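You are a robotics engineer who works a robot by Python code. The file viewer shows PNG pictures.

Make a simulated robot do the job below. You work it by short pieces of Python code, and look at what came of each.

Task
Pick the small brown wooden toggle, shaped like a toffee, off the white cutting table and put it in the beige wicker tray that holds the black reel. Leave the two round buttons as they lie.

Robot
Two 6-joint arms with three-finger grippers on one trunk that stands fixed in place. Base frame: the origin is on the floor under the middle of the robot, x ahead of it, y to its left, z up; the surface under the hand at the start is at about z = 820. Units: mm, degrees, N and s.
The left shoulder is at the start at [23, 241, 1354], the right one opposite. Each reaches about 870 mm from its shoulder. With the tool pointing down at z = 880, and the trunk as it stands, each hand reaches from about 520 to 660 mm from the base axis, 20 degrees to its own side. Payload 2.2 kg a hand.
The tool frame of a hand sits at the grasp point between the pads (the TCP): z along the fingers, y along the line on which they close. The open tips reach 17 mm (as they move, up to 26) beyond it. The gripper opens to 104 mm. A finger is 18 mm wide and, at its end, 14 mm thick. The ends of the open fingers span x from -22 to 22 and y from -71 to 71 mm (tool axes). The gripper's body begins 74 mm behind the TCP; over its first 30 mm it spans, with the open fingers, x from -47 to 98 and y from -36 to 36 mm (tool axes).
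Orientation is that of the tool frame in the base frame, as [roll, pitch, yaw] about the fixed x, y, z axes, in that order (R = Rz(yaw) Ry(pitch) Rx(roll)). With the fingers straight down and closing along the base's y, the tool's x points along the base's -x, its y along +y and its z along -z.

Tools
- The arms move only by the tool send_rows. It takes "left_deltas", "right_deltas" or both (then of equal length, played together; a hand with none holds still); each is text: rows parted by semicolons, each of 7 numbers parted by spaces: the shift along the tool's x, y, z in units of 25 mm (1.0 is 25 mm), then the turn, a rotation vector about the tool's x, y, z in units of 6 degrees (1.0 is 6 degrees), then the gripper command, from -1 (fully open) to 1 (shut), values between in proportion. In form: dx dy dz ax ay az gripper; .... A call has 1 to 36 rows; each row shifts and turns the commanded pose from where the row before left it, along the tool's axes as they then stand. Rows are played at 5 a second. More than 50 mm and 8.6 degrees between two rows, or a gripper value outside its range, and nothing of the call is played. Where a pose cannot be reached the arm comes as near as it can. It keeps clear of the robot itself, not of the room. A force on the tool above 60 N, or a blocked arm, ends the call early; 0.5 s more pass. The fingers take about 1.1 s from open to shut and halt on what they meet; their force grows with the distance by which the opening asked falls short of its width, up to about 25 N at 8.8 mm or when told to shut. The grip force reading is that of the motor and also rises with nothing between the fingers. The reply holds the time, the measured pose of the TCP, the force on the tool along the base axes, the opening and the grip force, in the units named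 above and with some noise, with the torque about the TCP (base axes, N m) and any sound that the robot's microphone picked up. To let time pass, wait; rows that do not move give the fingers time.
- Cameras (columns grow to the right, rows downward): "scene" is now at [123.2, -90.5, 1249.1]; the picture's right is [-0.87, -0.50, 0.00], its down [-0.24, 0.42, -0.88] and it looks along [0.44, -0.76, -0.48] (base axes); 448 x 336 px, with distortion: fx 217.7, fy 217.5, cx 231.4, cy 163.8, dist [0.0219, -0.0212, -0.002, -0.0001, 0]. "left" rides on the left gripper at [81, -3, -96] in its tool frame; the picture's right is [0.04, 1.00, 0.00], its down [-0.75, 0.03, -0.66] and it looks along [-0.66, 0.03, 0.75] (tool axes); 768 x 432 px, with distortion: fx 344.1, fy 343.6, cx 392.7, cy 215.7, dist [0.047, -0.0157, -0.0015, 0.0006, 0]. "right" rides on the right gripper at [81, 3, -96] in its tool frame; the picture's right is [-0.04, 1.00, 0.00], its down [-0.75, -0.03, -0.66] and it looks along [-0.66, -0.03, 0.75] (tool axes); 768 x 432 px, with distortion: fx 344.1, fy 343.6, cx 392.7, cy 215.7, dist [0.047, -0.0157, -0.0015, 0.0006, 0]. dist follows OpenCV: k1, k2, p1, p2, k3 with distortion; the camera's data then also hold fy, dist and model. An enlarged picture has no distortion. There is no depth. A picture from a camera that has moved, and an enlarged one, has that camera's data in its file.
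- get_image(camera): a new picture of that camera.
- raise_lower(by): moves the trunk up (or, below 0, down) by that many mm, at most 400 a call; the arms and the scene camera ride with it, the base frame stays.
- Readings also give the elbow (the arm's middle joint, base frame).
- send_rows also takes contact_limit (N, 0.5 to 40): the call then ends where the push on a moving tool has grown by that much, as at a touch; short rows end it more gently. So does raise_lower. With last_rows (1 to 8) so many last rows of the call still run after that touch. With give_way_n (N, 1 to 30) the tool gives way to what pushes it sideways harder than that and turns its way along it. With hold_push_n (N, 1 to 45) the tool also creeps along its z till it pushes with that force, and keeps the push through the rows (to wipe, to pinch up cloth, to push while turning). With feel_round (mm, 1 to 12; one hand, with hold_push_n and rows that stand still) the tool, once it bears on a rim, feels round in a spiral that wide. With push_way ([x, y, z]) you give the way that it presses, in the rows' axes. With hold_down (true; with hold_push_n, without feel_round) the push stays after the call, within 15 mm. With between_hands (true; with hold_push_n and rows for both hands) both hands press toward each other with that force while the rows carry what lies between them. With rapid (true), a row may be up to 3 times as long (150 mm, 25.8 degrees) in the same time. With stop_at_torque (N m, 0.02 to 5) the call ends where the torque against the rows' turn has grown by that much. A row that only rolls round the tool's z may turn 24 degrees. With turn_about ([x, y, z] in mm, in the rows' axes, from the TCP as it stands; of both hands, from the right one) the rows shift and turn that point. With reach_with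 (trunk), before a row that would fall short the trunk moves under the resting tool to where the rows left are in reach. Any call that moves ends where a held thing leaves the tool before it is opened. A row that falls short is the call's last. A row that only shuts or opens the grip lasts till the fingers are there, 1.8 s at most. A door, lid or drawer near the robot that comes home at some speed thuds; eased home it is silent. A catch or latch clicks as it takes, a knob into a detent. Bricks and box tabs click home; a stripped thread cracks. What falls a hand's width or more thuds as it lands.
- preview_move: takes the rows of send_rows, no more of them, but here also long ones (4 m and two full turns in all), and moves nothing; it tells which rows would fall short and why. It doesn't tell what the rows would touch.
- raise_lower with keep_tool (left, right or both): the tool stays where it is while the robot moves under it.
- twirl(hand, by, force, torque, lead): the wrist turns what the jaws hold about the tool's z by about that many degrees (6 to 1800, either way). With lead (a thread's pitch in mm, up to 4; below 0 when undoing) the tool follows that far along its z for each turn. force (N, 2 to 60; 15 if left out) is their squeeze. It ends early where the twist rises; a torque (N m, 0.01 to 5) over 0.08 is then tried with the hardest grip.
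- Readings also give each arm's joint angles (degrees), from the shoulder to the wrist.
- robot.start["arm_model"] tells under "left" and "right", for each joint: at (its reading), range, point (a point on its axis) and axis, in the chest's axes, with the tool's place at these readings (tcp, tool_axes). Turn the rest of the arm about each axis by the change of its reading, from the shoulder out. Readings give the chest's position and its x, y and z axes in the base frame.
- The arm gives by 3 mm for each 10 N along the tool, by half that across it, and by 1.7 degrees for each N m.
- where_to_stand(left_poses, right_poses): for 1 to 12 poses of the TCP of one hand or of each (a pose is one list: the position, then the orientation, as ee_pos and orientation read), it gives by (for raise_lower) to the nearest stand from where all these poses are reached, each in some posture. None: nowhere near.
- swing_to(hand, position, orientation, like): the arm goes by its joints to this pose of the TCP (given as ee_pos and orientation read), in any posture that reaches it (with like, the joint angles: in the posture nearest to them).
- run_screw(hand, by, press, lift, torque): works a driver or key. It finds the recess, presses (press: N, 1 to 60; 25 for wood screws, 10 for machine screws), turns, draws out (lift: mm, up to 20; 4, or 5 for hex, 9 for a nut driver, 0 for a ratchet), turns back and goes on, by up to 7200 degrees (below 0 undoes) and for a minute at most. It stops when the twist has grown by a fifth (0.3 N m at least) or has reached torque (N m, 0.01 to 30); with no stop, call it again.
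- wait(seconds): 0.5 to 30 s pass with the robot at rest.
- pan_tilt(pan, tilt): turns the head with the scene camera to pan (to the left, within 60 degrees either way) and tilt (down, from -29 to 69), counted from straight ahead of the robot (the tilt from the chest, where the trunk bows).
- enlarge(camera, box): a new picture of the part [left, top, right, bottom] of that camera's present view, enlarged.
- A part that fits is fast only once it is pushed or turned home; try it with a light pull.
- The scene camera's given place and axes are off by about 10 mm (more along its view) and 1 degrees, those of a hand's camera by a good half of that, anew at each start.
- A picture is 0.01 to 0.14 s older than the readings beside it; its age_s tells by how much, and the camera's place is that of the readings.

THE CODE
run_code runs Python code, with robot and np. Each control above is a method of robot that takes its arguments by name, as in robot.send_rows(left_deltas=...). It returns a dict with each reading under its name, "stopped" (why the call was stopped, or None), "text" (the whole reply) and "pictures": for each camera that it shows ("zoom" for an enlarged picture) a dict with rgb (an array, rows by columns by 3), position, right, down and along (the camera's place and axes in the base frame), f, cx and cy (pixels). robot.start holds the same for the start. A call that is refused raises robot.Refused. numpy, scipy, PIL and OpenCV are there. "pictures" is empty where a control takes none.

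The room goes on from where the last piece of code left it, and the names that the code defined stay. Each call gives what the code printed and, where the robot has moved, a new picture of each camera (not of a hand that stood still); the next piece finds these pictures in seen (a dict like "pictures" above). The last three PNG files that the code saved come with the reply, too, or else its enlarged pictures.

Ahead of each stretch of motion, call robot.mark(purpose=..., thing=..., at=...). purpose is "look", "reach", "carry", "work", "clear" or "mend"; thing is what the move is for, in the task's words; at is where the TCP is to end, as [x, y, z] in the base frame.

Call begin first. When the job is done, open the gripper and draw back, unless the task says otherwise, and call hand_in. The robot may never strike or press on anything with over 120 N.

Request:
begin()

```text
The code runs in /workdir/runs/start0.
clock: 0.0
left_ee_pos: [615.1, 240.5, 1060.4]
left_orientation: [-180.0, 0.0, -179.9]
left_wrist_force: [-0.1, 1.1, -0.8]
left_moment: [0.0, 0.01, 0.01]
left_finger_gap: 103.9
left_finger_force: 0.0
left_joint angles: [53.2, 0.0, 0.0, 62.1, 0.0, -114.6, 0.0]
left_elbow: [312.9, 244.2, 1168.7]
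right_ee_pos: [408.7, -461.3, 1105.6]
right_orientation: [180.0, -0.1, -180.0]
right_wrist_force: [-0.1, 0.4, -0.8]
right_moment: [0.01, -0.03, 0.04]
right_finger_gap: 104.0
right_finger_force: 0.2
right_joint angles: [-32.2, 129.0, 0.0, 106.3, 118.6, -48.1, 17.0]
right_elbow: [165.1, -507.2, 1518.9]
trunk travel left (down, up): [-546.0, 196.0]
chest position: [3.9, 0.5, 1353.8]
chest axes: [[0.9999, 0.0, -0.0111], [0.0, 1.0, 0.0001], [0.0111, -0.0001, 0.9999]]
head pan, tilt: [-60.2, 28.8]
at 0 s; pictures: scene, right, left
```

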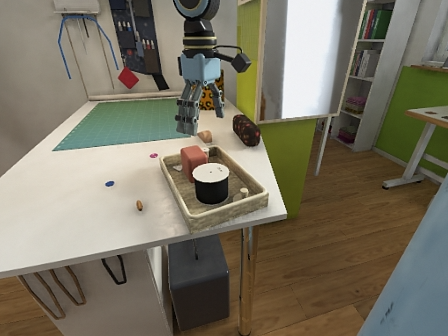

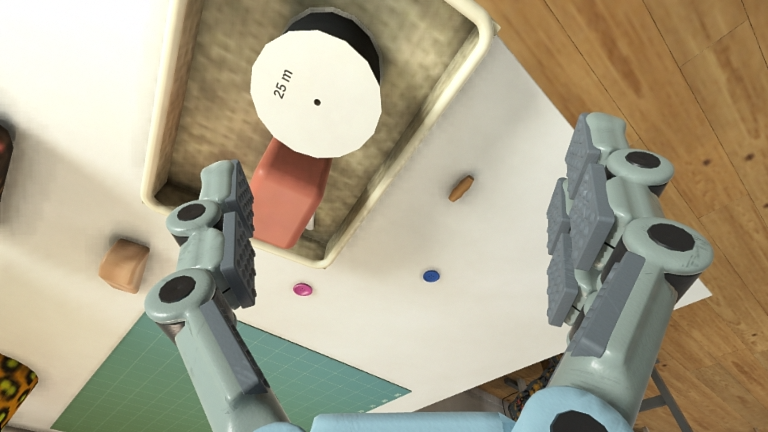

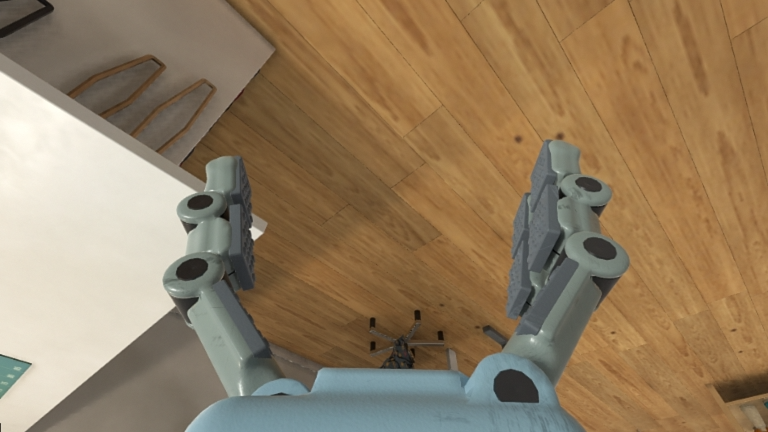

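```python
import cv2, json
from PIL import Image
S=robot.start
for k,v in S['pictures'].items():
    print(k,{a:(np.round(b,4).tolist() if a!='rgb' and not isinstance(b,str) else None) for a,b in v.items()})
print(S['arm_model'])
z1=robot.enlarge(camera='scene',box=[95,135,285,245])
z2=robot.enlarge(camera='right',box=[410,150,510,225])
z3=robot.enlarge(camera='scene',box=[110,183,170,228])
for z in (z1,z2,z3):
    v=z['pictures']['zoom']
    print({a:(np.round(b,4).tolist() if a!='rgb' and not isinstance(b,str) else None) for a,b in v.items()}, v['rgb'].shape)
```

```text
scene {'position': [123.2, -90.5, 1249.1], 'right': [-0.8674, -0.4976, 0.0003], 'down': [-0.2402, 0.4183, -0.876], 'along': [0.4357, -0.7599, -0.4824], 'f': 217.7, 'cx': 231.4, 'cy': 163.8, 'fy': 217.5, 'dist': [0.0219, -0.0212, -0.002, -0.0001, 0.0], 'model': None, 'age_s': 0.034, 'rgb': None}
right {'position': [326.9, -458.6, 1200.1], 'right': [0.0377, 0.9993, 0.0003], 'down': [0.7538, -0.0286, 0.6564], 'along': [0.6559, -0.0245, -0.7544], 'f': 344.1, 'cx': 392.7, 'cy': 215.7, 'fy': 343.6, 'dist': [0.047, -0.0157, -0.0015, 0.0006, 0.0], 'model': None, 'age_s': 0.049, 'rgb': None}
left {'position': [533.0, 238.4, 1156.2], 'right': [-0.038, 0.9993, 0.0018], 'down': [0.7542, 0.0275, 0.6561], 'along': [0.6556, 0.0263, -0.7546], 'f': 344.1, 'cx': 392.7, 'cy': 215.7, 'fy': 343.6, 'dist': [0.047, -0.0157, -0.0015, 0.0006, 0.0], 'model': None, 'age_s': 0.054, 'rgb': None}
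{'left': {'at': [53.15, -0.01, 0.0, 62.06, -0.05, -114.6, -0.01], 'range': [[-66.0, 170.0], [-23.0, 147.0], [0.0, 0.0], [2.0, 144.0], [-164.0, 164.0], [-115.0, 115.0], [-172.0, 172.0]], 'point': [[19.4, 170.4, 0.2], [19.4, 241.4, 0.2], [101.8, 241.3, -61.5], [312.4, 241.3, -181.1], [417.0, 241.3, -165.4], [611.9, 241.3, -73.6], [612.5, 241.3, -128.6]], 'axis': [[0.0, -1.0, 0.0001], [0.5993, 0.0001, 0.8005], [0.0, 0.0, 0.0], [-0.0001, -1.0, 0.0002], [-0.9045, 0.0, -0.4264], [0.0002, -1.0, -0.0005], [-0.0112, -0.0005, 0.9999]], 'slides': [False, False, False, False, False, False, False], 'tcp': [614.3, 241.4, -285.7], 'tool_axes': [[-0.9999, -0.0001, -0.0112], [-0.0001, 1.0, 0.0005], [0.0112, 0.0005, -0.9999]]}, 'right': {'at': [-32.18, 129.04, 0.0, 106.27, 118.61, -48.06, 17.0], 'range': [[-66.0, 170.0], [-23.0, 147.0], [0.0, 0.0], [2.0, 144.0], [-164.0, 164.0], [-115.0, 115.0], [-172.0, 172.0]], 'point': [[19.4, -170.0, 0.3], [19.4, -241.0, 0.3], [53.9, -321.0, 55.2], [160.2, -507.6, 167.1], [250.1, -508.2, 111.2], [404.9, -461.3, -31.0], [405.5, -461.4, -86.0]], 'axis': [[0.0, -1.0, 0.0001], [-0.8466, 0.0001, 0.5322], [0.0, 0.0, 0.0], [0.4134, 0.6299, 0.6576], [0.7188, 0.2175, -0.6603], [0.2927, -0.9562, 0.0036], [0.0114, -0.0003, -0.9999]], 'slides': [False, False, False, False, False, False, False], 'tcp': [407.3, -461.4, -243.2], 'tool_axes': [[-0.9999, -0.0004, -0.0114], [-0.0004, 1.0, -0.0003], [0.0114, -0.0003, -0.9999]]}}
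{'position': [123.2, -90.5, 1249.1], 'right': [-0.8674, -0.4976, 0.0003], 'down': [-0.2402, 0.4183, -0.876], 'along': [0.4357, -0.7599, -0.4824], 'f': 515.0, 'cx': 321.3, 'cy': 104.2, 'age_s': 0.034, 'rgb': None} (333, 448, 3)
{'position': [326.9, -458.6, 1200.1], 'right': [0.0377, 0.9993, 0.0003], 'down': [0.7538, -0.0286, 0.6564], 'along': [0.6559, -0.0245, -0.7544], 'f': 1999.6, 'cx': -5.0, 'cy': 381.2, 'age_s': 0.049, 'rgb': None} (435, 768, 3)
{'position': [123.2, -90.5, 1249.1], 'right': [-0.8674, -0.4976, 0.0003], 'down': [-0.2402, 0.4183, -0.876], 'along': [0.4357, -0.7599, -0.4824], 'f': 1608.2, 'cx': 896.6, 'cy': -141.9, 'age_s': 0.034, 'rgb': None} (333, 448, 3)
at 0 s; pictures: 002_zoom.png, 003_zoom.png, 004_zoom.png
```

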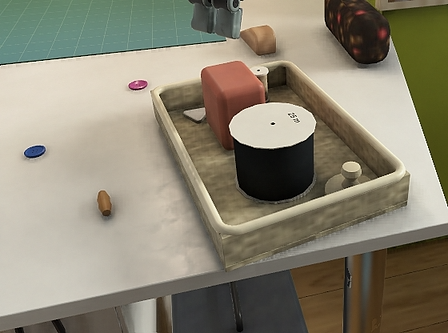

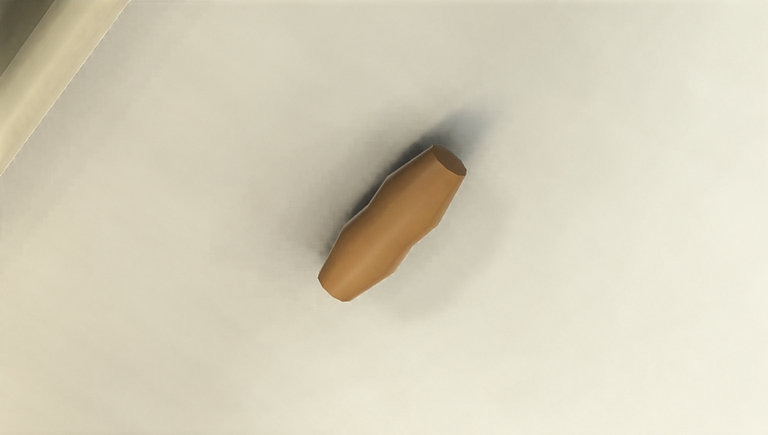

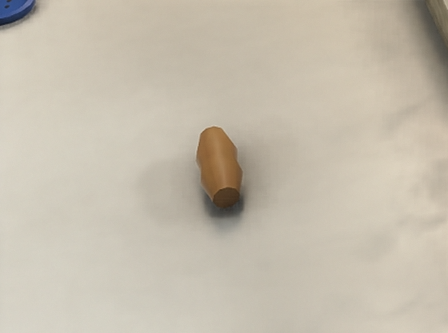

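```python
def ray(c,u,v):
    if c.get('dist') is not None:
        K=np.array([[c['f'],0,c['cx']],[0,c.get('fy',c['f']),c['cy']],[0,0,1]])
        x,y=cv2.undistortPoints(np.array([[[u,v]]],float),K,np.array(c['dist'])).ravel()
    else:
        x=(u-c['cx'])/c['f'];y=(v-c['cy'])/c['f']
    d=x*np.array(c['right'])+y*np.array(c['down'])+np.array(c['along'])
    return np.array(c['position'],float),d/np.linalg.norm(d)
def tri(*rs):
    A=np.zeros((3,3));b=np.zeros(3)
    for o,d in rs:
        M=np.eye(3)-np.outer(d,d);A+=M;b+=M@o
    p=np.linalg.solve(A,b)
    return p.round(1),[round(float(np.linalg.norm(np.cross(p-o,d))),1) for o,d in rs]
def onz(r,z):
    o,d=r;return (o+d*(z-o[2])/d[2]).round(1)
def proj(c,p):
    q=np.array(p,float)-np.array(c['position'])
    q=np.array([q@np.array(c['right']),q@np.array(c['down']),q@np.array(c['along'])])
    K=np.array([[c['f'],0,c['cx']],[0,c.get('fy',c['f']),c['cy']],[0,0,1]])
    return cv2.projectPoints(q[None],np.zeros(3),np.zeros(3),K,np.array(c.get('dist',[0]*5),float))[0].ravel()
sc=S['pictures']['scene'];rc=S['pictures']['right']
Z1,Z2,Z3=[z['pictures']['zoom'] for z in (z1,z2,z3)]
print('toggle',tri(ray(Z2,392,224),ray(Z3,219,167)))
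print('near end',tri(ray(Z2,449,161),ray(Z3,226,197)))
print('blue',tri(ray(rc,431,276),ray(Z1,35,151)))
print('pink',tri(ray(rc,302.5,289),ray(Z1,137.5,85)))
print('reel top',tri(ray(rc,317,102),ray(Z1,273,123)))
print('table corner',tri(ray(rc,711,294),ray(S['pictures']['left'],267,224)))
for z in (820,860,900): print(z,onz(ray(Z2,392,224),z),onz(ray(Z3,219,167),z))
z4=robot.enlarge(camera='right',box=[120,0,520,290])
z5=robot.enlarge(camera='scene',box=[150,135,280,235])
Image.fromarray(z5['pictures']['zoom']['rgb']).resize((1120,840),Image.BICUBIC).save('a.png')
Image.fromarray(z4['pictures']['zoom']['rgb']).save('b.png')
Image.fromarray(sc['rgb']).resize((1344,1008),Image.BICUBIC).save('c.png')
print(z5['pictures']['zoom']['rgb'].shape)
```

```text
toggle (array([ 591.5, -381.5,  846.2]), [0.6, 0.6])
near end (array([ 575.1, -370.9,  846.2]), [0.6, 0.6])
blue (array([ 771.4, -412.8,  842. ]), [0.4, 0.4])
pink (array([ 798.4, -627.8,  843.6]), [2.5, 2.5])
reel top (array([ 438.5, -523.6,  929.9]), [0.1, 0.1])
table corner (array([856. ,  81.5, 817.7]), [6.1, 6.1])
820 [ 611.8 -375.5  820. ] [ 621.  -400.3  820. ]
860 [ 581.8 -384.3  860. ] [ 574.6 -371.4  860. ]
900 [ 551.9 -393.   900. ] [ 528.2 -342.6  900. ]
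(333, 448, 3)
at 0 s; pictures: a.png, b.png, c.png
```

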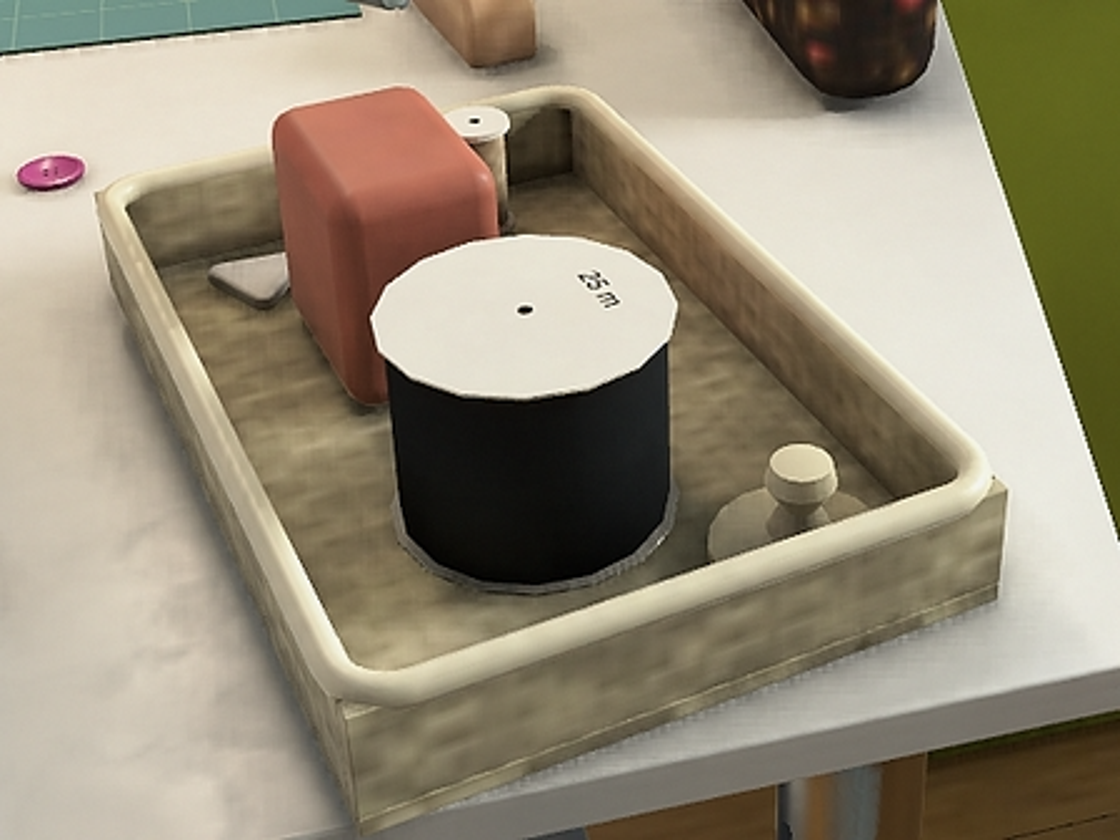

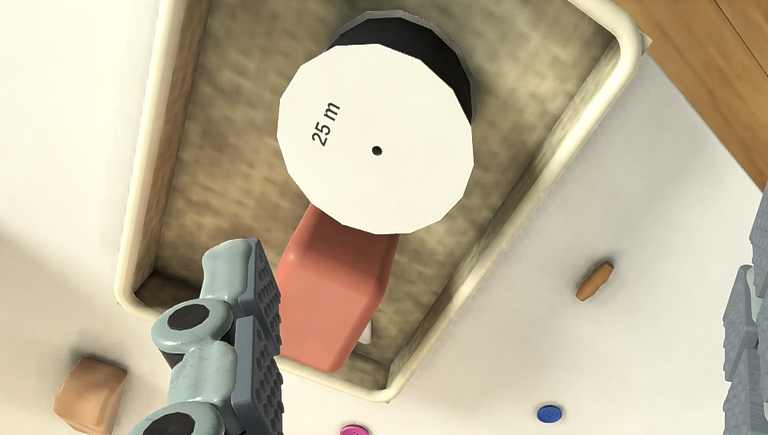

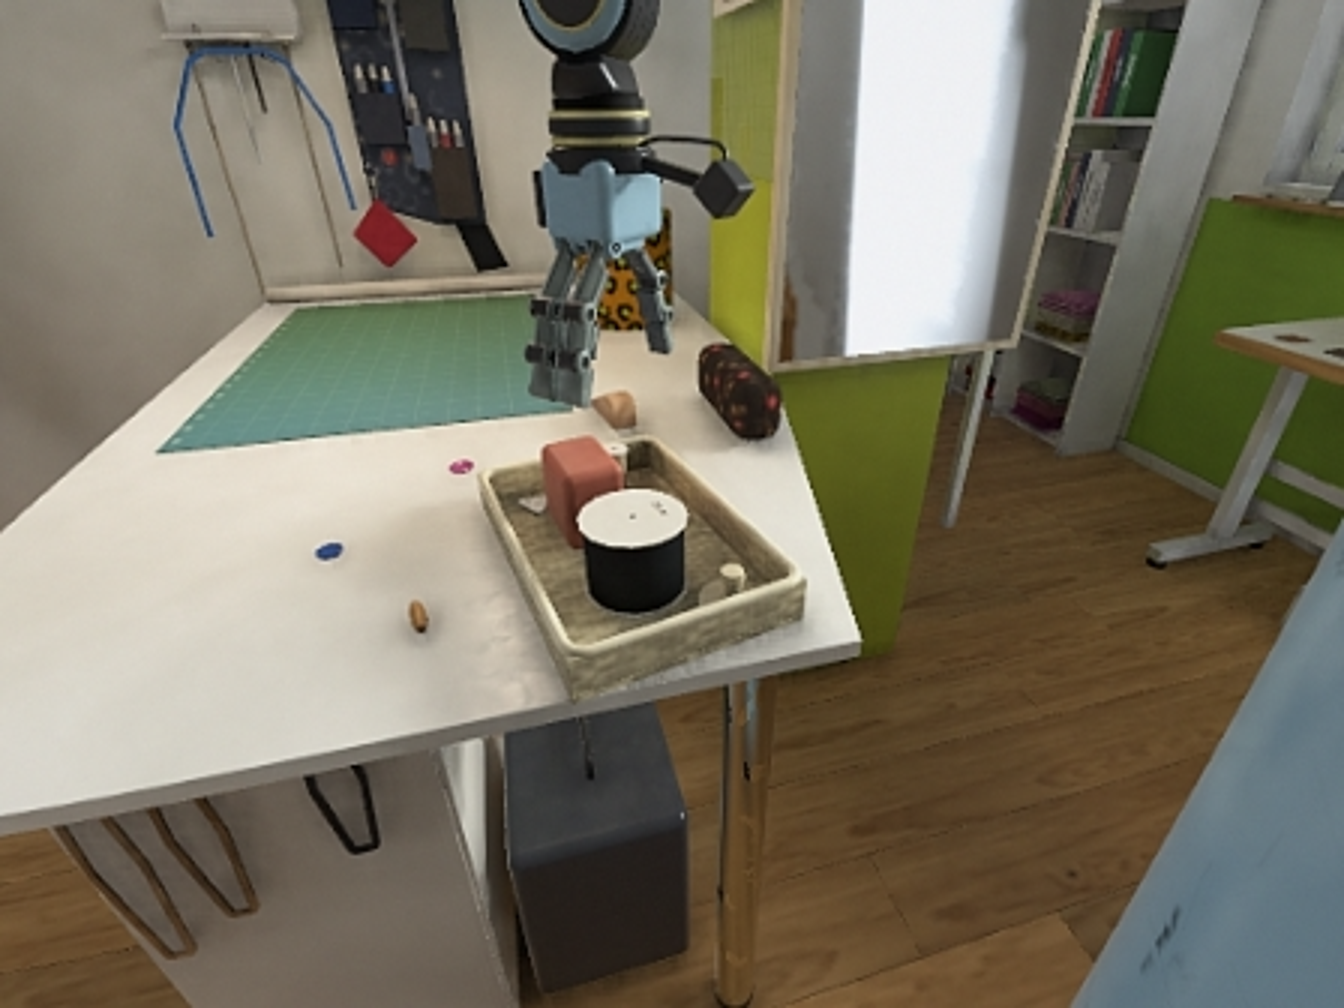

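```python
Z4=z4['pictures']['zoom'];Z5=z5['pictures']['zoom']
def r5(u,v): return ray(Z5,(u+.5)/2.5-.5,(v+.5)*333/840-.5)
print('rim near-left corner',tri(r5(345,690),ray(Z4,634,42)))
print('outer corner nl',tri(r5(346,716),ray(Z4,652,41)))
print('rim far-left',tri(r5(113,192),ray(Z4,390,397)))
print('rim far-right',tri(r5(576,94),ray(Z4,124,298)))
for n,(u,v) in dict(nl=(345,690),fl=(113,192),fr=(576,94),nr=(985,480)).items(): print(n,onz(r5(u,v),885))
for n,(u,v) in dict(reelbase=(535,590),redfl=(365,405),redbl=(295,305),chalk=(250,285),knob=(790,545),spool=(485,225),floorfr=(573,172),tray_bot=(355,835),tray_bot2=(997,598)).items(): print(n,onz(r5(u,v),842))
print('red top', tri(r5(345,195),ray(Z4,385,290)),tri(r5(275,118),ray(Z4,335,371)))
for u,v in [(345,195),(275,118),(412,88),(492,170)]: print(onz(r5(u,v),935))
a=onz(ray(Z2,449,161),846);b=onz(ray(Z2,335,286),846);print(a,b,np.linalg.norm(a-b),np.degrees(np.arctan2(*(b-a)[[1,0]])))
a=onz(ray(Z3,226,197),846);b=onz(ray(Z3,213,137),846);print(a,b,np.linalg.norm(a-b),np.degrees(np.arctan2(*(b-a)[[1,0]])))
print('width',np.hypot(440-386,223-177)/1999.6*(np.array([591,-381,846])-Z2['position'])@np.array(Z2['along']))
# top-down maps
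def top(c,z,x0=300,x1=850,y0=-850,y1=-250,s=1.5):
    xs=np.arange(x1,x0,-1/s);ys=np.arange(y1,y0,-1/s)
    X,Y=np.meshgrid(xs,ys,indexing='ij')
    P=np.stack([X,Y,np.full_like(X,z)],-1).reshape(-1,3)-np.array(c['position'])
    Q=P@np.array([c['right'],c['down'],c['along']]).T
    K=np.array([[c['f'],0,c['cx']],[0,c.get('fy',c['f']),c['cy']],[0,0,1]])
    uv=cv2.projectPoints(Q,np.zeros(3),np.zeros(3),K,np.array(c.get('dist',[0]*5),float))[0].reshape(*X.shape,2).astype(np.float32)
    im=cv2.remap(c['rgb'],uv[...,0],uv[...,1],cv2.INTER_CUBIC)
    for x in range(x0,x1,50):
        r=int((x1-x)*s);cv2.line(im,(0,r),(im.shape[1],r),(0,200,255),1);cv2.putText(im,str(x),(2,r-2),0,.4,(255,0,0))
    for y in range(y0,y1,50):
        r=int((y1-y)*s);cv2.line(im,(r,0),(r,im.shape[0]),(0,200,255),1);cv2.putText(im,str(y),(r+2,12),0,.4,(255,0,0))
    return im
Image.fromarray(top(rc,843)).save('a.png');Image.fromarray(top(Z5,843)).save('b.png')
```

```text
rim near-left corner (array([ 403.7, -382.5,  886.7]), [2.5, 2.5])
outer corner nl (array([ 400.7, -374.4,  886.1]), [0.7, 0.7])
rim far-left (array([ 676.6, -560.3,  896.1]), [1.2, 1.2])
rim far-right (array([ 554.9, -733.7,  901.2]), [1.5, 1.5])
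nl [ 407.7 -383.4  885. ]
fl [ 696.  -575.8  885. ]
fr [ 576.7 -763.6  885. ]
nr [ 285.6 -569.6  885. ]
reelbase [ 416.  -489.3  842. ]
redfl [ 539.1 -549.2  842. ]
redbl [ 615.1 -594.9  842. ]
chalk [ 644.  -598.2  842. ]
knob [ 350.8 -555.1  842. ]
spool [ 585.8 -696.3  842. ]
floorfr [ 580.1 -763.5  842. ]
tray_bot [ 399.9 -372.2  842. ]
tray_bot2 [ 275.8 -565.   842. ]
red top (array([ 518.4, -529.1,  949.5]), [1.5, 1.5]) (array([ 597.1, -580.1,  940.4]), [1.8, 1.8])
[ 539.7 -550.9  935. ]
[ 608.4 -589.9  935. ]
[ 578.2 -641.7  935. ]
[ 503.8 -595.6  935. ]
[ 576.  -370.6  846. ] [ 609.3 -392.4  846. ] 39.80113063720671 -33.210950224075596
[ 574.4 -371.   846. ] [ 607.8 -392.8  846. ] 39.884834210511634 -33.13226810243395
width 15.554363528747142
at 0 s; pictures: a.png, b.png
```

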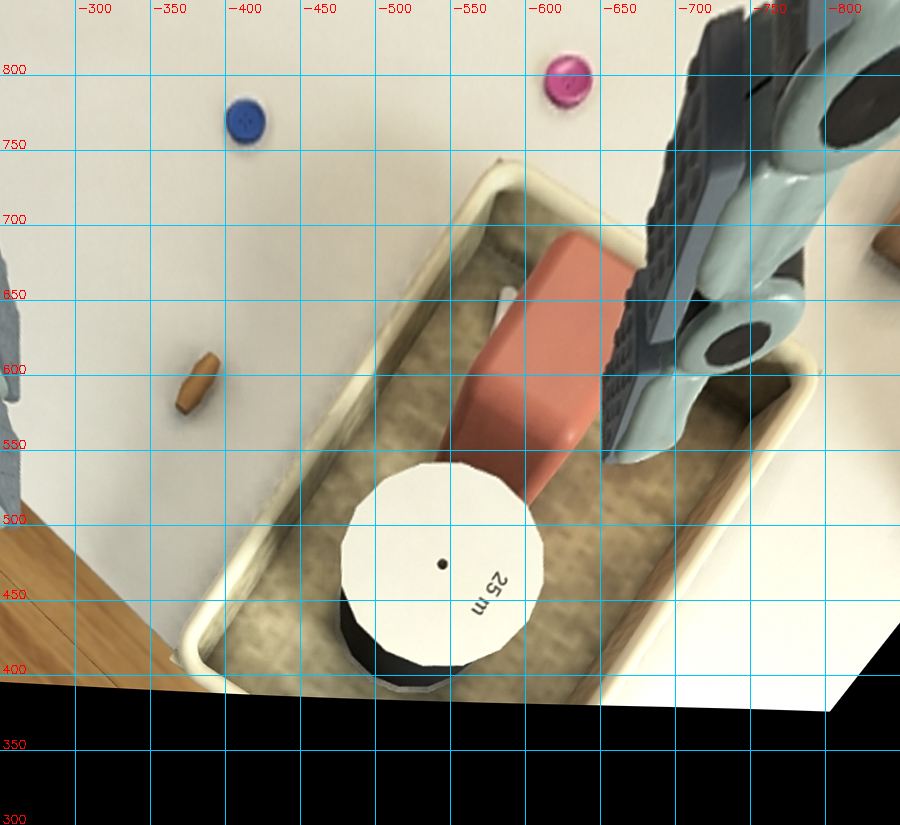

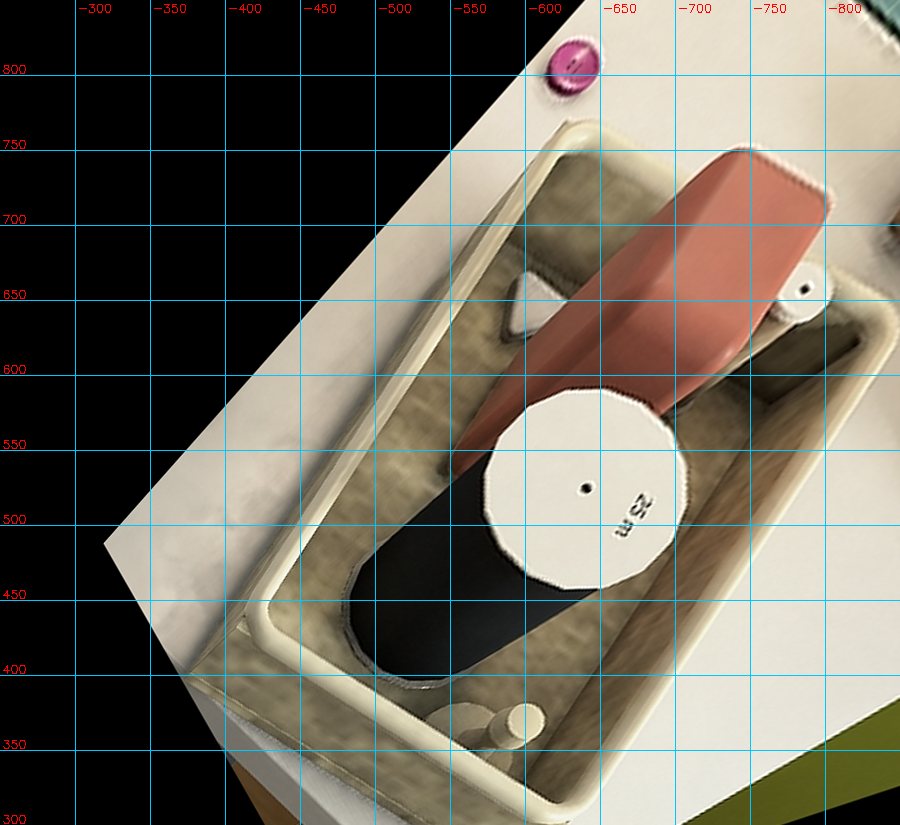

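```python
from scipy.spatial.transform import Rotation as Rot, Slerp
def Rm(o): return Rot.from_euler('xyz',o,degrees=True)
def rows(p0,R0,poses):
    out=[];p=np.array(p0,float);R=R0
    for q,Q,g in poses:
        d=R.inv().apply(np.array(q,float)-p)/25
        a=np.degrees((R.inv()*Q).as_rotvec())/6
        out.append(' '.join('%.4f'%v for v in [*d,*a,g]));p=np.array(q,float);R=Q
    return '; '.join(out)
def gcmd(gap): return 1-2*gap/104
def ease(t): return t*t*(3-2*t)
def bez(P,t):
    P=[np.array(p,float) for p in P]
    while len(P)>1: P=[a+(b-a)*t for a,b in zip(P,P[1:])]
    return P[0]
def path(P,R0,R1,g0,g1,n):
    sl=Slerp([0,1],Rot.concatenate([R0,R1]))
    return [(bez(P,ease(i/n)),sl(ease(i/n)),g0+(g1-g0)*min(1,1.3*i/n)) for i in range(1,n+1)]
O=[180,0,146.8]
print(robot.where_to_stand(right_poses=[[592,-381,860]+O,[592,-381,1000]+O,[478,-631,1000]+O,[478,-631,862]+O])['text'])
print(robot.where_to_stand(right_poses=[[610,-381,845]+O,[610,-381,1000]+O,[495,-645,1000]+O,[495,-645,845]+O])['text'])
p0=np.array(S['right_ee_pos']);R0=Rm(S['right_orientation']);RG=Rm(O)
pl=[([592,-381,950],RG,0),([592,-381,860],RG,0),([592,-381,1000],RG,0),([478,-631,1000],RG,0),([478,-631,862],RG,0)]
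print(robot.preview_move(right_deltas=rows(p0,R0,pl))['text'])
```

```text
by: None
by: None
right hand would fall short: row 1, 2, 3, 4, 5 (row 1: joint 2 at its end (1 is at the shoulder); short by 167.0 mm and 22.0 degrees; another posture of the arm reaches the last pose; with reach_with the robot looks for a place from which the rows are in reach)
at 0 s; pictures: scene
```

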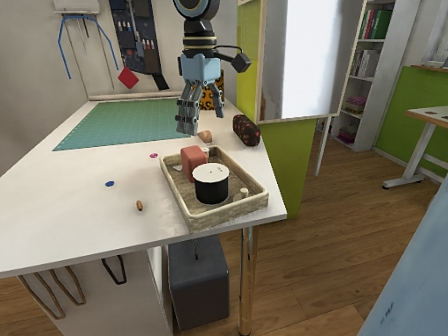

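```python
from scipy.optimize import least_squares
print([k for k in S.keys()])
AM=S['arm_model']['right']
CP=np.array(S['chest position']);CA=np.array(S['chest axes']).T
def fk(q,dz=0,allp=False,AM=AM):
    R=np.eye(3);t=np.zeros(3);pts=[]
    for i in range(7):
        ax=np.array(AM['axis'][i]);pt=np.array(AM['point'][i])
        pts.append(CP+[0,0,dz]+CA@(R@pt+t))
        if np.linalg.norm(ax)<.5: continue
        Ri=Rot.from_rotvec(ax/np.linalg.norm(ax)*np.radians(q[i]-AM['at'][i])).as_matrix()
        t=t+R@(pt-Ri@pt);R=R@Ri
    p=CP+[0,0,dz]+CA@(R@np.array(AM['tcp'])+t);Rt=CA@R@np.array(AM['tool_axes']).T
    return (p,Rt,pts) if allp else (p,Rt)
print(fk(AM['at'],allp=True))
idx=[0,1,3,4,5,6];lo=np.array(AM['range'])[idx,0];hi=np.array(AM['range'])[idx,1]
def ik(p,R,q0,dz=0):
    def f(x):
        q=np.zeros(7);q[idx]=x
        a,b=fk(q,dz);return np.r_[a-p,200*(Rot.from_matrix(b)*R.inv()).as_rotvec()]
    r=least_squares(f,np.clip(np.array(q0,float)[idx],lo+.01,hi-.01),bounds=(lo,hi),max_nfev=60)
    q=np.zeros(7);q[idx]=r.x;return q,np.linalg.norm(r.fun)
rng=np.random.default_rng(0)
def allik(p,R,dz=0,n=14):
    out=[]
    for i in range(n):
        q0=np.zeros(7);q0[idx]=rng.uniform(lo,hi)
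        if i==0:q0=AM['at']
        q,e=ik(np.array(p,float),R,q0,dz)
        if e<1 and not any(np.abs(q-o).max()<3 for o in out): out.append(q)
    return out
for dz in (0,-100,-200,-300):
    for p in ([592,-381,860],[592,-381,990],[478,-631,990],[478,-631,865]):
        print(dz,p,[(q.round().astype(int).tolist(),fk(q,dz,True)[2][3].round().tolist()) for q in allik(p,RG,dz,8)])
```

```text
['stopped', 'text', 'clock', 'left_ee_pos', 'left_orientation', 'left_wrist_force', 'left_moment', 'left_finger_gap', 'left_finger_force', 'left_joint angles', 'left_elbow', 'right_ee_pos', 'right_orientation', 'right_wrist_force', 'right_moment', 'right_finger_gap', 'right_finger_force', 'right_joint angles', 'right_elbow', 'trunk travel left (down, up)', 'chest position', 'chest axes', 'head pan, tilt', 'pictures', 'arm_model']
(array([ 408.45975, -460.87568, 1106.05715]), array([[-9.99926550e-01, -4.03290000e-04,  2.99970000e-04],
       [-3.98860000e-04,  1.00000003e+00, -2.00010000e-04],
       [-3.00010000e-04, -1.95530000e-04, -9.99926580e-01]]), [array([  23.30139, -169.50003, 1353.86763]), array([  23.30139, -240.50003, 1353.86053]), array([  58.40733, -320.50552, 1408.36409]), array([ 165.93879, -507.11671, 1519.05431]), array([ 255.20931, -507.71112, 1462.16195]), array([ 408.41541, -460.7969 , 1318.26258]), array([ 408.40485, -460.8914 , 1263.26141])])
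0 [592, -381, 860] [([48, 13, 0, 33, 9, -81, 22], [290.0, -318.0, 1150.0])]
0 [592, -381, 990] [([47, 15, 0, 59, 11, -106, 25], [283.0, -331.0, 1146.0])]
0 [478, -631, 990] [([39, 44, 0, 53, -146, 99, -172], [198.0, -480.0, 1179.0]), ([39, 44, 0, 53, 34, -99, 8], [199.0, -480.0, 1179.0])]
0 [478, -631, 865] [([47, 37, 0, 21, 25, -75, -2], [243.0, -447.0, 1186.0]), ([58, 36, 0, 2, 20, -66, -7], [273.0, -444.0, 1231.0])]
-100 [592, -381, 860] [([46, 15, 0, 55, 11, -101, 25], [280.0, -328.0, 1041.0])]
-100 [592, -381, 990] []
-100 [478, -631, 990] [([-57, 132, 0, 60, 151, -57, 7], [233.0, -495.0, 1353.0]), ([45, 48, 0, 60, -145, 111, -170], [206.0, -495.0, 1110.0]), ([45, 48, 0, 60, 35, -111, 10], [206.0, -495.0, 1110.0])]
-100 [478, -631, 865] [([38, 43, 0, 50, 33, -95, 7], [201.0, -475.0, 1074.0])]
-200 [592, -381, 860] [([51, 16, 0, 64, 11, -115, 26], [296.0, -335.0, 965.0])]
-200 [592, -381, 990] []
-200 [478, -631, 990] [([-44, 132, 0, 60, 145, -68, 10], [206.0, -495.0, 1297.0])]
-200 [478, -631, 865] [([-61, 133, 0, 59, 154, -54, 6], [242.0, -492.0, 1240.0]), ([43, 47, 0, 59, 35, -108, 10], [202.0, -492.0, 1001.0]), ([43, 47, 0, 59, -145, 108, -170], [202.0, -493.0, 1001.0])]
-300 [592, -381, 860] []
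-300 [592, -381, 990] []
-300 [478, -631, 990] [([-38, 136, 0, 53, 146, -81, 8], [199.0, -481.0, 1228.0]), ([-38, 136, 0, 53, -34, 81, -172], [198.0, -481.0, 1228.0])]
-300 [478, -631, 865] [([-46, 132, 0, 61, 146, -65, 10], [211.0, -496.0, 1187.0]), ([-46, 132, 0, 61, -34, 65, -170], [211.0, -497.0, 1187.0])]
at 0 s; pictures: none, as the robot has not moved
```

```python
qa=np.array(AM['at'])
for tgt in ([592,-381,960],):
    qb,e=ik(np.array(tgt,float),RG,[47,15,0,59,11,-106,25]);print(qb.round(1),e)
    for t in np.linspace(0,1,11):
        p,R,pts=fk(qa+(qb-qa)*t,0,True);print(round(t,1),p.round(),R[:,2].round(2),pts[3].round(),pts[5].round())
for p in ([592,-381,850],[592,-381,865],[592,-381,960],[592,-381,990],[478,-631,990],[478,-631,865],[455,-622,865],[560,-525,865],[520,-500,865]):
    print(p,robot.where_to_stand(right_poses=[p+O])['text'],ik(np.array(p,float),RG,[47,15,0,59,11,-106,25])[0].round())
```

```text
[  45.7   14.8    0.    55.1   10.6 -101.    24.6] 2.322820941500248e-13
0.0 [ 408. -461. 1106.] [ 0. -0. -1.] [ 166. -507. 1519.] [ 408. -461. 1318.]
0.1 [ 427. -525. 1128.] [ 0.13 -0.04 -0.99] [ 118. -545. 1485.] [ 399. -517. 1338.]
0.2 [ 433. -585. 1136.] [ 0.23 -0.08 -0.97] [  81. -570. 1436.] [ 384. -567. 1341.]
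0.3 [ 433. -635. 1126.] [ 0.29 -0.13 -0.95] [  58. -583. 1377.] [ 371. -608. 1327.]
0.4 [ 432. -667. 1099.] [ 0.31 -0.15 -0.94] [  53. -581. 1313.] [ 366. -634. 1298.]
0.5 [ 437. -678. 1059.] [ 0.3  -0.16 -0.94] [  65. -567. 1251.] [ 374. -644. 1259.]
0.6 [ 453. -663. 1015.] [ 0.26 -0.14 -0.95] [  94. -539. 1197.] [ 397. -633. 1217.]
0.7 [ 480. -622.  975.] [ 0.21 -0.1  -0.97] [ 135. -500. 1156.] [ 435. -602. 1181.]
0.8 [ 516. -558.  948.] [ 0.15 -0.05 -0.99] [ 184. -450. 1132.] [ 485. -548. 1158.]
0.9 [ 556. -475.  942.] [ 0.07 -0.01 -1.  ] [ 234. -392. 1127.] [ 541. -473. 1154.]
1.0 [ 592. -381.  960.] [-0. -0. -1.] [ 280. -328. 1141.] [ 592. -381. 1172.]
[592, -381, 850] by: -100.0 [ 49.  13.   0.  29.   9. -78.  22.]
[592, -381, 865] by: -100.0 [ 47.  13.   0.  35.   9. -83.  22.]
[592, -381, 960] by: 0.0 [  46.   15.    0.   55.   11. -101.   25.]
[592, -381, 990] by: 0.0 [  47.   15.    0.   59.   11. -106.   25.]
[478, -631, 990] by: -200.0 [ 39.  44.   0.  53.  34. -99.   8.]
[478, -631, 865] by: -400.0 [ 47.  37.   0.  21.  25. -75.  -2.]
[455, -622, 865] by: -300.0 [ 33.  39.   0.  41.  33. -82.   4.]
[560, -525, 865] by: -400.0 [ 58.  25.   0.  11.  14. -70.   7.]
[520, -500, 865] by: -300.0 [ 35.  27.   0.  49.  22. -87.  16.]
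at 0 s; pictures: scene
```

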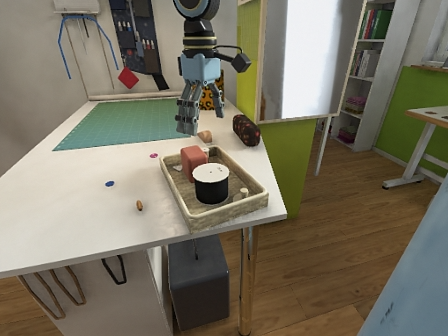

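```python
tips=np.array([[x,y,17] for x in(-22,22) for y in(-71,71)])
for tgt,lean in (([592,-381,1035],0),([585,-377,1045],4)):
    Rt=RG*Rot.from_euler('y',-lean,degrees=True)
    qb,e=ik(np.array(tgt,float),Rt,[47,15,0,59,11,-106,25]);print(qb.round(1),e,Rt.as_euler('xyz',degrees=True))
    for t in np.linspace(0,1,11):
        p,R,pts=fk(qa+(qb-qa)*t,0,True)
        d=np.array(tgt)-p0;s=np.clip((p-p0)@d/(d@d),0,1)
        print(round(t,1),p.round(),R[:,2].round(2),'lowest',(p+tips@R.T)[:,2].min().round(),'off line',np.linalg.norm(p-p0-s*d).round())
```

```text
[  49.    15.8    0.    62.7   11.2 -111.8   25.5] 6.212909125543657e-12 [180.    0.  146.8]
0.0 [ 408. -461. 1106.] [ 0. -0. -1.] lowest 1089.0 off line 1.0
0.1 [ 422. -521. 1128.] [ 0.11 -0.04 -0.99] lowest 1107.0 off line 65.0
0.2 [ 426. -576. 1137.] [ 0.2  -0.08 -0.98] lowest 1112.0 off line 120.0
0.3 [ 426. -620. 1130.] [ 0.25 -0.12 -0.96] lowest 1104.0 off line 161.0
0.4 [ 427. -648. 1109.] [ 0.27 -0.14 -0.95] lowest 1083.0 off line 188.0
0.5 [ 436. -656. 1077.] [ 0.27 -0.14 -0.95] lowest 1054.0 off line 198.0
0.6 [ 455. -641. 1043.] [ 0.24 -0.12 -0.96] lowest 1020.0 off line 195.0
0.7 [ 484. -602. 1015.] [ 0.19 -0.08 -0.98] lowest 991.0 off line 179.0
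0.8 [ 520. -543. 1001.] [ 0.13 -0.04 -0.99] lowest 978.0 off line 142.0
0.9 [ 559. -468. 1007.] [ 0.07 -0.01 -1.  ] lowest 986.0 off line 82.0
1.0 [ 592. -381. 1035.] [-0. -0. -1.] lowest 1018.0 off line 0.0
[  45.5   15.7    0.    71.1   10.4 -113.    26.7] 1.654369317817477e-13 [180.    4.  146.8]
0.0 [ 408. -461. 1106.] [ 0. -0. -1.] lowest 1089.0 off line 1.0
0.1 [ 418. -516. 1124.] [ 0.1  -0.03 -0.99] lowest 1103.0 off line 58.0
0.2 [ 420. -565. 1129.] [ 0.18 -0.07 -0.98] lowest 1105.0 off line 107.0
0.3 [ 421. -603. 1121.] [ 0.23 -0.1  -0.97] lowest 1095.0 off line 143.0
0.4 [ 424. -627. 1101.] [ 0.26 -0.13 -0.96] lowest 1075.0 off line 167.0
0.5 [ 434. -633. 1073.] [ 0.26 -0.14 -0.96] lowest 1048.0 off line 177.0
0.6 [ 454. -618. 1044.] [ 0.24 -0.13 -0.96] lowest 1021.0 off line 175.0
0.7 [ 482. -583. 1020.] [ 0.21 -0.11 -0.97] lowest 998.0 off line 161.0
0.8 [ 517. -528. 1010.] [ 0.16 -0.08 -0.98] lowest 987.0 off line 129.0
0.9 [ 554. -458. 1017.] [ 0.11 -0.05 -0.99] lowest 996.0 off line 75.0
1.0 [ 585. -377. 1045.] [ 0.06 -0.04 -1.  ] lowest 1027.0 off line 0.0
at 0 s; pictures: none, as the robot has not moved
```

```python
robot.mark(purpose='reach',thing='small brown wooden toggle',at=[592,-381,866])
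r=robot.swing_to(hand='right',position=[585,-377,1045],orientation=[180,4,146.8],like=[45.5,15.7,0,71.1,10.4,-113,26.7])
print(r['text'])
```

```text
clock: 4.6
left_ee_pos: [614.9, 240.8, 1060.1]
left_orientation: [179.9, -0.1, -179.9]
left_wrist_force: [-0.5, 0.8, 0.2]
left_moment: [0.01, 0.01, 0.0]
left_finger_gap: 103.9
left_finger_force: 0.1
left_joint angles: [53.1, 0.0, 0.0, 62.1, 0.0, -114.6, 0.0]
left_elbow: [313.2, 238.5, 1167.3]
right_ee_pos: [586.0, -377.0, 1044.5]
right_orientation: [179.8, 3.8, 146.6]
right_wrist_force: [0.5, -0.4, -1.1]
right_moment: [-0.01, 0.01, 0.01]
right_finger_gap: 104.0
right_finger_force: 0.0
right_joint angles: [45.6, 15.6, 0.0, 71.0, 10.5, -113.1, 27.0]
right_elbow: [277.3, -334.4, 1142.8]
trunk travel left (down, up): [-546.0, 196.0]
chest position: [4.0, 0.6, 1354.1]
chest axes: [[0.9999, 0.0, -0.0112], [0.0, 1.0, 0.0001], [0.0112, -0.0001, 0.9999]]
head pan, tilt: [-60.2, 28.8]
at 5 s; pictures: scene, right
```

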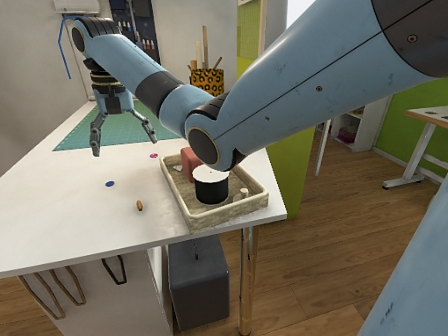

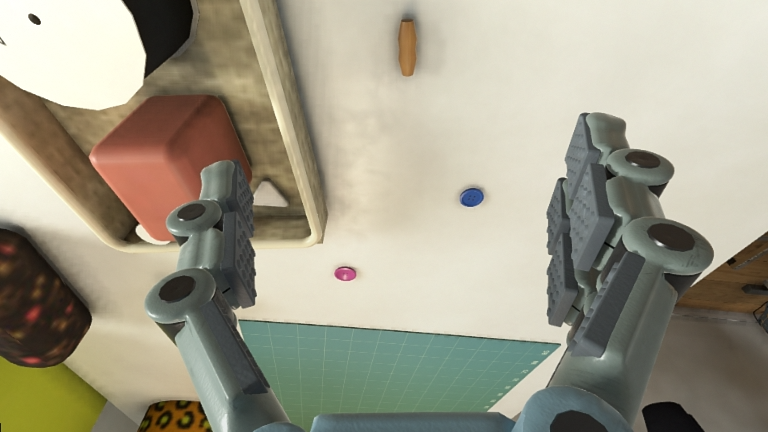

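```python
rc2=seen['right']
z6=robot.enlarge(camera='right',box=[350,5,470,90]);Z6=z6['pictures']['zoom']
def blob(c,kind,box=None):
    im=c['rgb'].astype(int);R_,G_,B_=im[...,0],im[...,1],im[...,2]
    m={'brown':(R_-B_>45)&(R_-G_>22),'blue':(B_-R_>35),'pink':(R_-G_>50)&(B_-G_>15)}[kind]
    if box:
        k=np.zeros_like(m);k[box[1]:box[3],box[0]:box[2]]=1;m=m&k
    cs,_=cv2.findContours(m.astype(np.uint8),cv2.RETR_EXTERNAL,cv2.CHAIN_APPROX_NONE)
    cc=max(cs,key=cv2.contourArea)[:,0,:].astype(float)
    return cc
def foot(c,cc,z):
    P=np.array([ (lambda o,d:o+d*(z-o[2])/d[2])(*ray(c,u,v)) for u,v in cc])[:,:2].astype(np.float32)
    M=cv2.moments(P);cen=np.array([M['m10'],M['m01']])/M['m00']
    ang=.5*np.degrees(np.arctan2(2*M['mu11'],M['mu20']-M['mu02']))
    return cen,ang,cv2.minAreaRect(P)[1]
def cray(c,cc,z=843):
    cen=foot(c,cc,z)[0];o=np.array(c['position'],float);d=np.r_[cen,z]-o;return o,d/np.linalg.norm(d)
t1=blob(Z2,'brown',[300,130,480,320]);t2=blob(Z6,'brown');t3=blob(Z3,'brown',[180,110,260,220])
print('toggle',tri(cray(Z2,t1),cray(Z6,t2)),tri(cray(Z3,t3),cray(Z6,t2)))
print(foot(Z2,t1,843),foot(Z6,t2,843))
print('blue',tri(cray(rc,blob(rc,'blue',[410,260,450,290])),cray(rc2,blob(rc2,'blue',[450,180,495,215]))))
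print('pink',tri(cray(rc,blob(rc,'pink',[285,275,320,305])),cray(rc2,blob(rc2,'pink',[325,260,365,290]))))
print('reel',tri(ray(rc,317,102),ray(rc2,34.5,19)))
```

```text
toggle (array([ 609.7, -377.7,  825.6]), [0.5, 0.5]) (array([ 600.8, -380.3,  843.8]), [6.4, 6.4])
(array([ 596.12818506, -381.20191028]), np.float64(-32.289881053382686), (16.646751403808594, 42.834999084472656)) (array([ 604.60814645, -375.18873617]), np.float64(-33.59514849103712), (14.548548698425293, 41.59949493408203))
blue (array([ 798.6, -410.6,  820.3]), [0.7, 0.7])
pink (array([ 826.1, -639.2,  821.2]), [0.8, 0.8])
reel (array([ 446.9, -528.6,  909.8]), [0.2, 0.2])
at 5 s; pictures: 023_zoom.png
```

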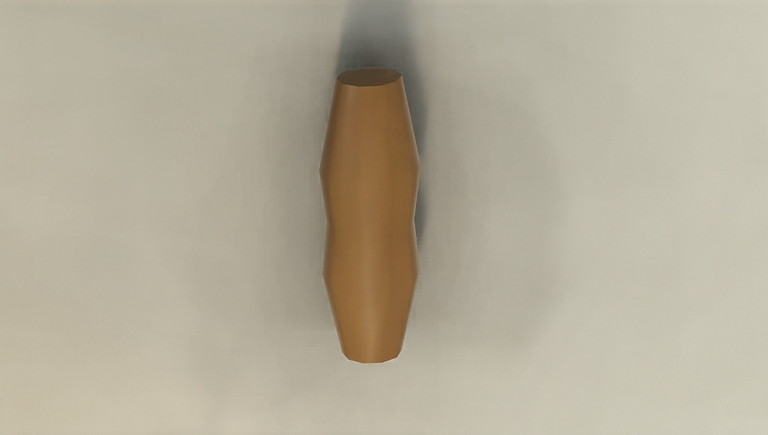

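```python
robot.mark(purpose='reach',thing='small brown wooden toggle',at=[609,-378,848])
r=robot.raise_lower(by=-70)
print(r['stopped'],r['right_ee_pos'],r['right_orientation'],r['chest position'],r['chest axes'])
def cur(r): return np.array(r['right_ee_pos'],float),Rm(r['right_orientation'])
p,R=cur(r)
pl=path([p,[609,-378,935],[609,-378,890]],R,RG,-1,gcmd(42),7)
rw=rows(p,R,pl)
pv=robot.preview_move(right_deltas=rows(p,R,pl+[([609,-378,845],RG,0)]));print(pv['text'])
if 'fall short' not in pv['text'] or 'no row' in pv['text']:
    r=robot.send_rows(right_deltas=rw);print(r['text'])
```

```text
None [585.3, -375.7, 976.4] [179.8, 3.8, 146.7] [6.1, 0.4, 1283.6] [[0.9997, 0.0, -0.0262], [0.0, 1.0, 0.0], [0.0262, 0.0, 0.9997]]
every row is in reach
clock: 8.3
left_ee_pos: [614.9, 241.2, 989.6]
left_orientation: [-180.0, -0.1, -179.9]
left_wrist_force: [0.4, 0.6, -0.9]
left_moment: [-0.03, 0.01, -0.04]
left_finger_gap: 103.9
left_finger_force: 0.0
left_joint angles: [53.4, 0.0, 0.0, 63.3, -0.1, -115.2, 0.0]
left_elbow: [317.6, 241.1, 1096.7]
right_ee_pos: [607.7, -379.6, 889.2]
right_orientation: [-179.7, 0.5, 147.0]
right_wrist_force: [-0.8, 0.2, 0.5]
right_moment: [-0.02, 0.0, 0.0]
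right_finger_gap: 41.8
right_finger_force: 0.0
right_joint angles: [49.0, 14.0, 0.0, 50.9, 9.2, -98.8, 24.1]
right_elbow: [292.9, -325.0, 1079.8]
right joints allow a turn about the tool's z of: [140.0, -190.0]
trunk travel left (down, up): [-476.0, 266.0]
chest position: [7.3, 0.3, 1283.5]
chest axes: [[0.9996, 0.0, -0.0267], [0.0, 1.0, 0.0001], [0.0267, -0.0001, 0.9996]]
head pan, tilt: [-60.2, 28.8]
at 8 s; pictures: scene, right, left
```

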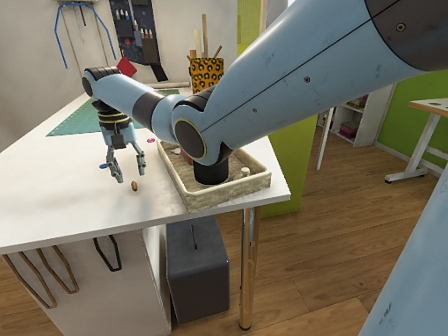

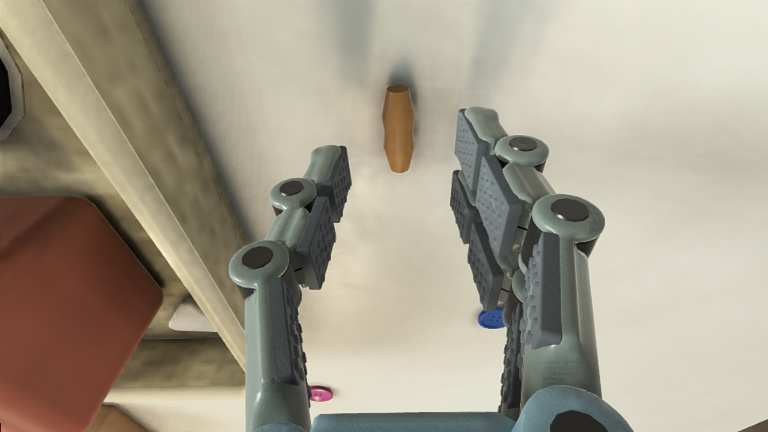

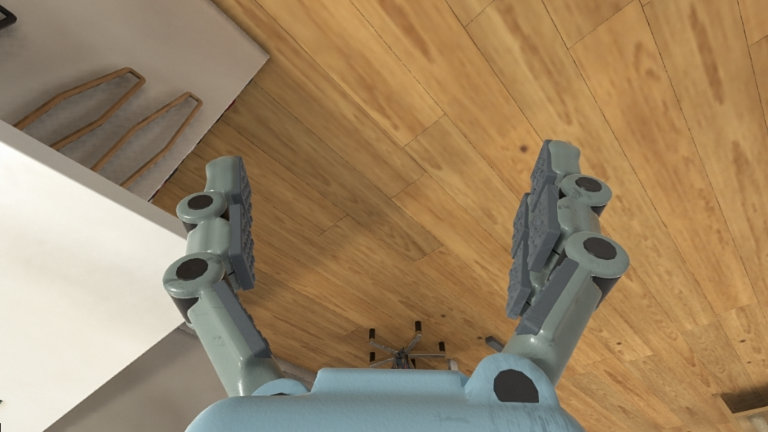

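```python
rc3=seen['right'];r3=r
z7=robot.enlarge(camera='right',box=[290,70,510,235]);Z7=z7['pictures']['zoom']
print(z7['text'][:600])
t4=blob(Z7,'brown',[300,10,460,330])
print('toggle',tri(cray(Z2,t1,826),cray(Z6,t2,826),cray(Z7,t4,826)),tri(cray(Z6,t2,826),cray(Z7,t4,826)))
for z in (822,826,830): print(z,foot(Z2,t1,z),foot(Z6,t2,z),foot(Z7,t4,z),sep='\n  ')
print(rc3['position'],Z7['position'])
```

```text
2.66 times; it has an f, cx and cy of its own
toggle (array([ 608.8, -378.3,  827.8]), [1.1, 0.7, 1.2]) (array([ 606.7, -377. ,  834.8]), [0.6, 0.6])
822
  (array([ 611.9606991 , -376.65035643]), np.float64(-32.2898758481663), (17.62571144104004, 45.354007720947266))
  (array([ 611.16852509, -378.73121975]), np.float64(-33.59514624616864), (15.598395347595215, 44.60157012939453))
  (array([ 612.0170394 , -381.23134651]), np.float64(-33.53189140347015), (16.144718170166016, 47.20888137817383))
826
  (array([ 608.94498278, -377.51732008]), np.float64(-32.289876582258266), (17.439228057861328, 44.87419509887695))
  (array([ 609.91892777, -378.05646198]), np.float64(-33.59514490747758), (15.398443222045898, 44.029720306396484))
  (array([ 610.22818244, -380.03746502]), np.float64(-33.531897369537035), (15.747575759887695, 46.047550201416016))
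830
  (array([ 605.92926341, -378.38428042]), np.float64(-32.28988136223489), (17.252735137939453, 44.3944091796875))
  (array([ 608.66933379, -377.38170377]), np.float64(-33.59514579124942), (15.198466300964355, 43.457950592041016))
  (array([ 608.43932214, -378.84357882]), np.float64(-33.53189892098721), (15.350401878356934, 44.88616943359375))
[ 539.3 -332.7  984.6] [ 539.3 -332.7  984.6]
at 8 s; pictures: 028_zoom.png
```

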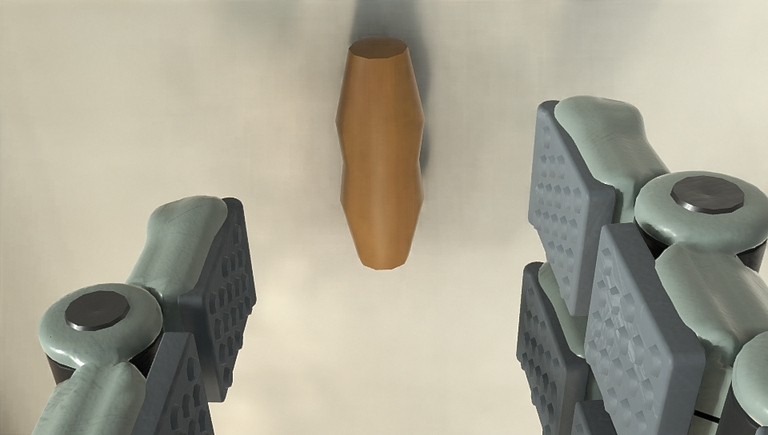

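```python
camT=np.array([81,3,-96.]);camA=np.array([[-0.038,0.9993,0],[-0.7538,-0.0286,-0.6564],[-0.6559,-0.0245,0.7544]]).T
def ax(c): return np.array([c['right'],c['down'],c['along']]).T
def nrm(c,rr):
    d=ax(c).T@rr[1];return d[:2]/d[2]
obs={'tog':[(rc,cray(Z2,t1,827)),(rc2,cray(Z6,t2,827)),(rc3,cray(Z7,t4,827))],
'blue':[(rc,cray(rc,blob(rc,'blue',[410,260,450,290]))),(rc2,cray(rc2,blob(rc2,'blue',[450,180,495,215])))],
'pink':[(rc,cray(rc,blob(rc,'pink',[285,275,320,305]))),(rc2,cray(rc2,blob(rc2,'pink',[325,260,365,290]))),(rc3,ray(rc3,317.5,394))],
'reel':[(rc,ray(rc,317,102)),(rc2,ray(rc2,34.5,19))]}
fing=[((241,200),(8.5,-20.9)),((256,302),(-8.5,-20.9)),((538,103),(21.5,20.9)),((529,218),(4.5,20.9)),((526,264),(-4.5,20.9)),((517,355),(-21.5,20.9))]
def res(x):
    dt=x[:3];dR=Rot.from_rotvec(np.radians(x[3:6])).as_matrix();out=[*(dt/4),*(x[3:6]/.6),(x[6]-24.5)/1.5]
    for i,(k,v) in enumerate(obs.items()):
        P=x[7+3*i:10+3*i]
        for c,rr in v:
            q=dR.T@(ax(c).T@(P-c['position'])-dt);out+=list((q[:2]/q[2]-nrm(c,rr))/.004)
    for uv,xy in fing:
        q=dR.T@(camA.T@(np.r_[xy,x[6]]-camT)-dt);out+=list((q[:2]/q[2]-nrm(Z7,ray(Z7,*uv)))/.007)
    return np.array(out)
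x0=np.r_[np.zeros(6),24,609,-378,827,798,-410,821,826,-639,821,447,-528,910]
f=least_squares(res,x0);print(f.x.round(1));print(np.sqrt(np.diag(np.linalg.inv(f.jac.T@f.jac))).round(1));print(f.fun.round(1))
```

```text
[-2.400e+00  2.800e+00  5.500e+00 -1.000e-01 -4.000e-01 -1.000e-01
  2.420e+01  6.104e+02 -3.845e+02  8.299e+02  7.962e+02 -4.172e+02
  8.242e+02  8.226e+02 -6.421e+02  8.261e+02  4.503e+02 -5.318e+02
  9.128e+02]
[0.9 1.1 2.1 0.3 0.3 0.4 1.4 1.8 1.3 4.3 6.7 2.5 7.6 3.7 4.  3.8 1.4 1.4
 2.6]
[-0.6  0.7  1.4 -0.1 -0.6 -0.1 -0.2 -0.   0.  -0.2 -0.1  0.1  0.  -0.
  0.   0.  -0.  -0.  -0.  -0.1 -0.1  0.1  0.   0.1 -0.1 -0.   0.1  0.3
  0.3  0.1 -0.8 -0.   0.6 -0.1 -0.3 -0.3  0.5 -0.1 -0.3]
at 8 s; pictures: none, as the robot has not moved
```

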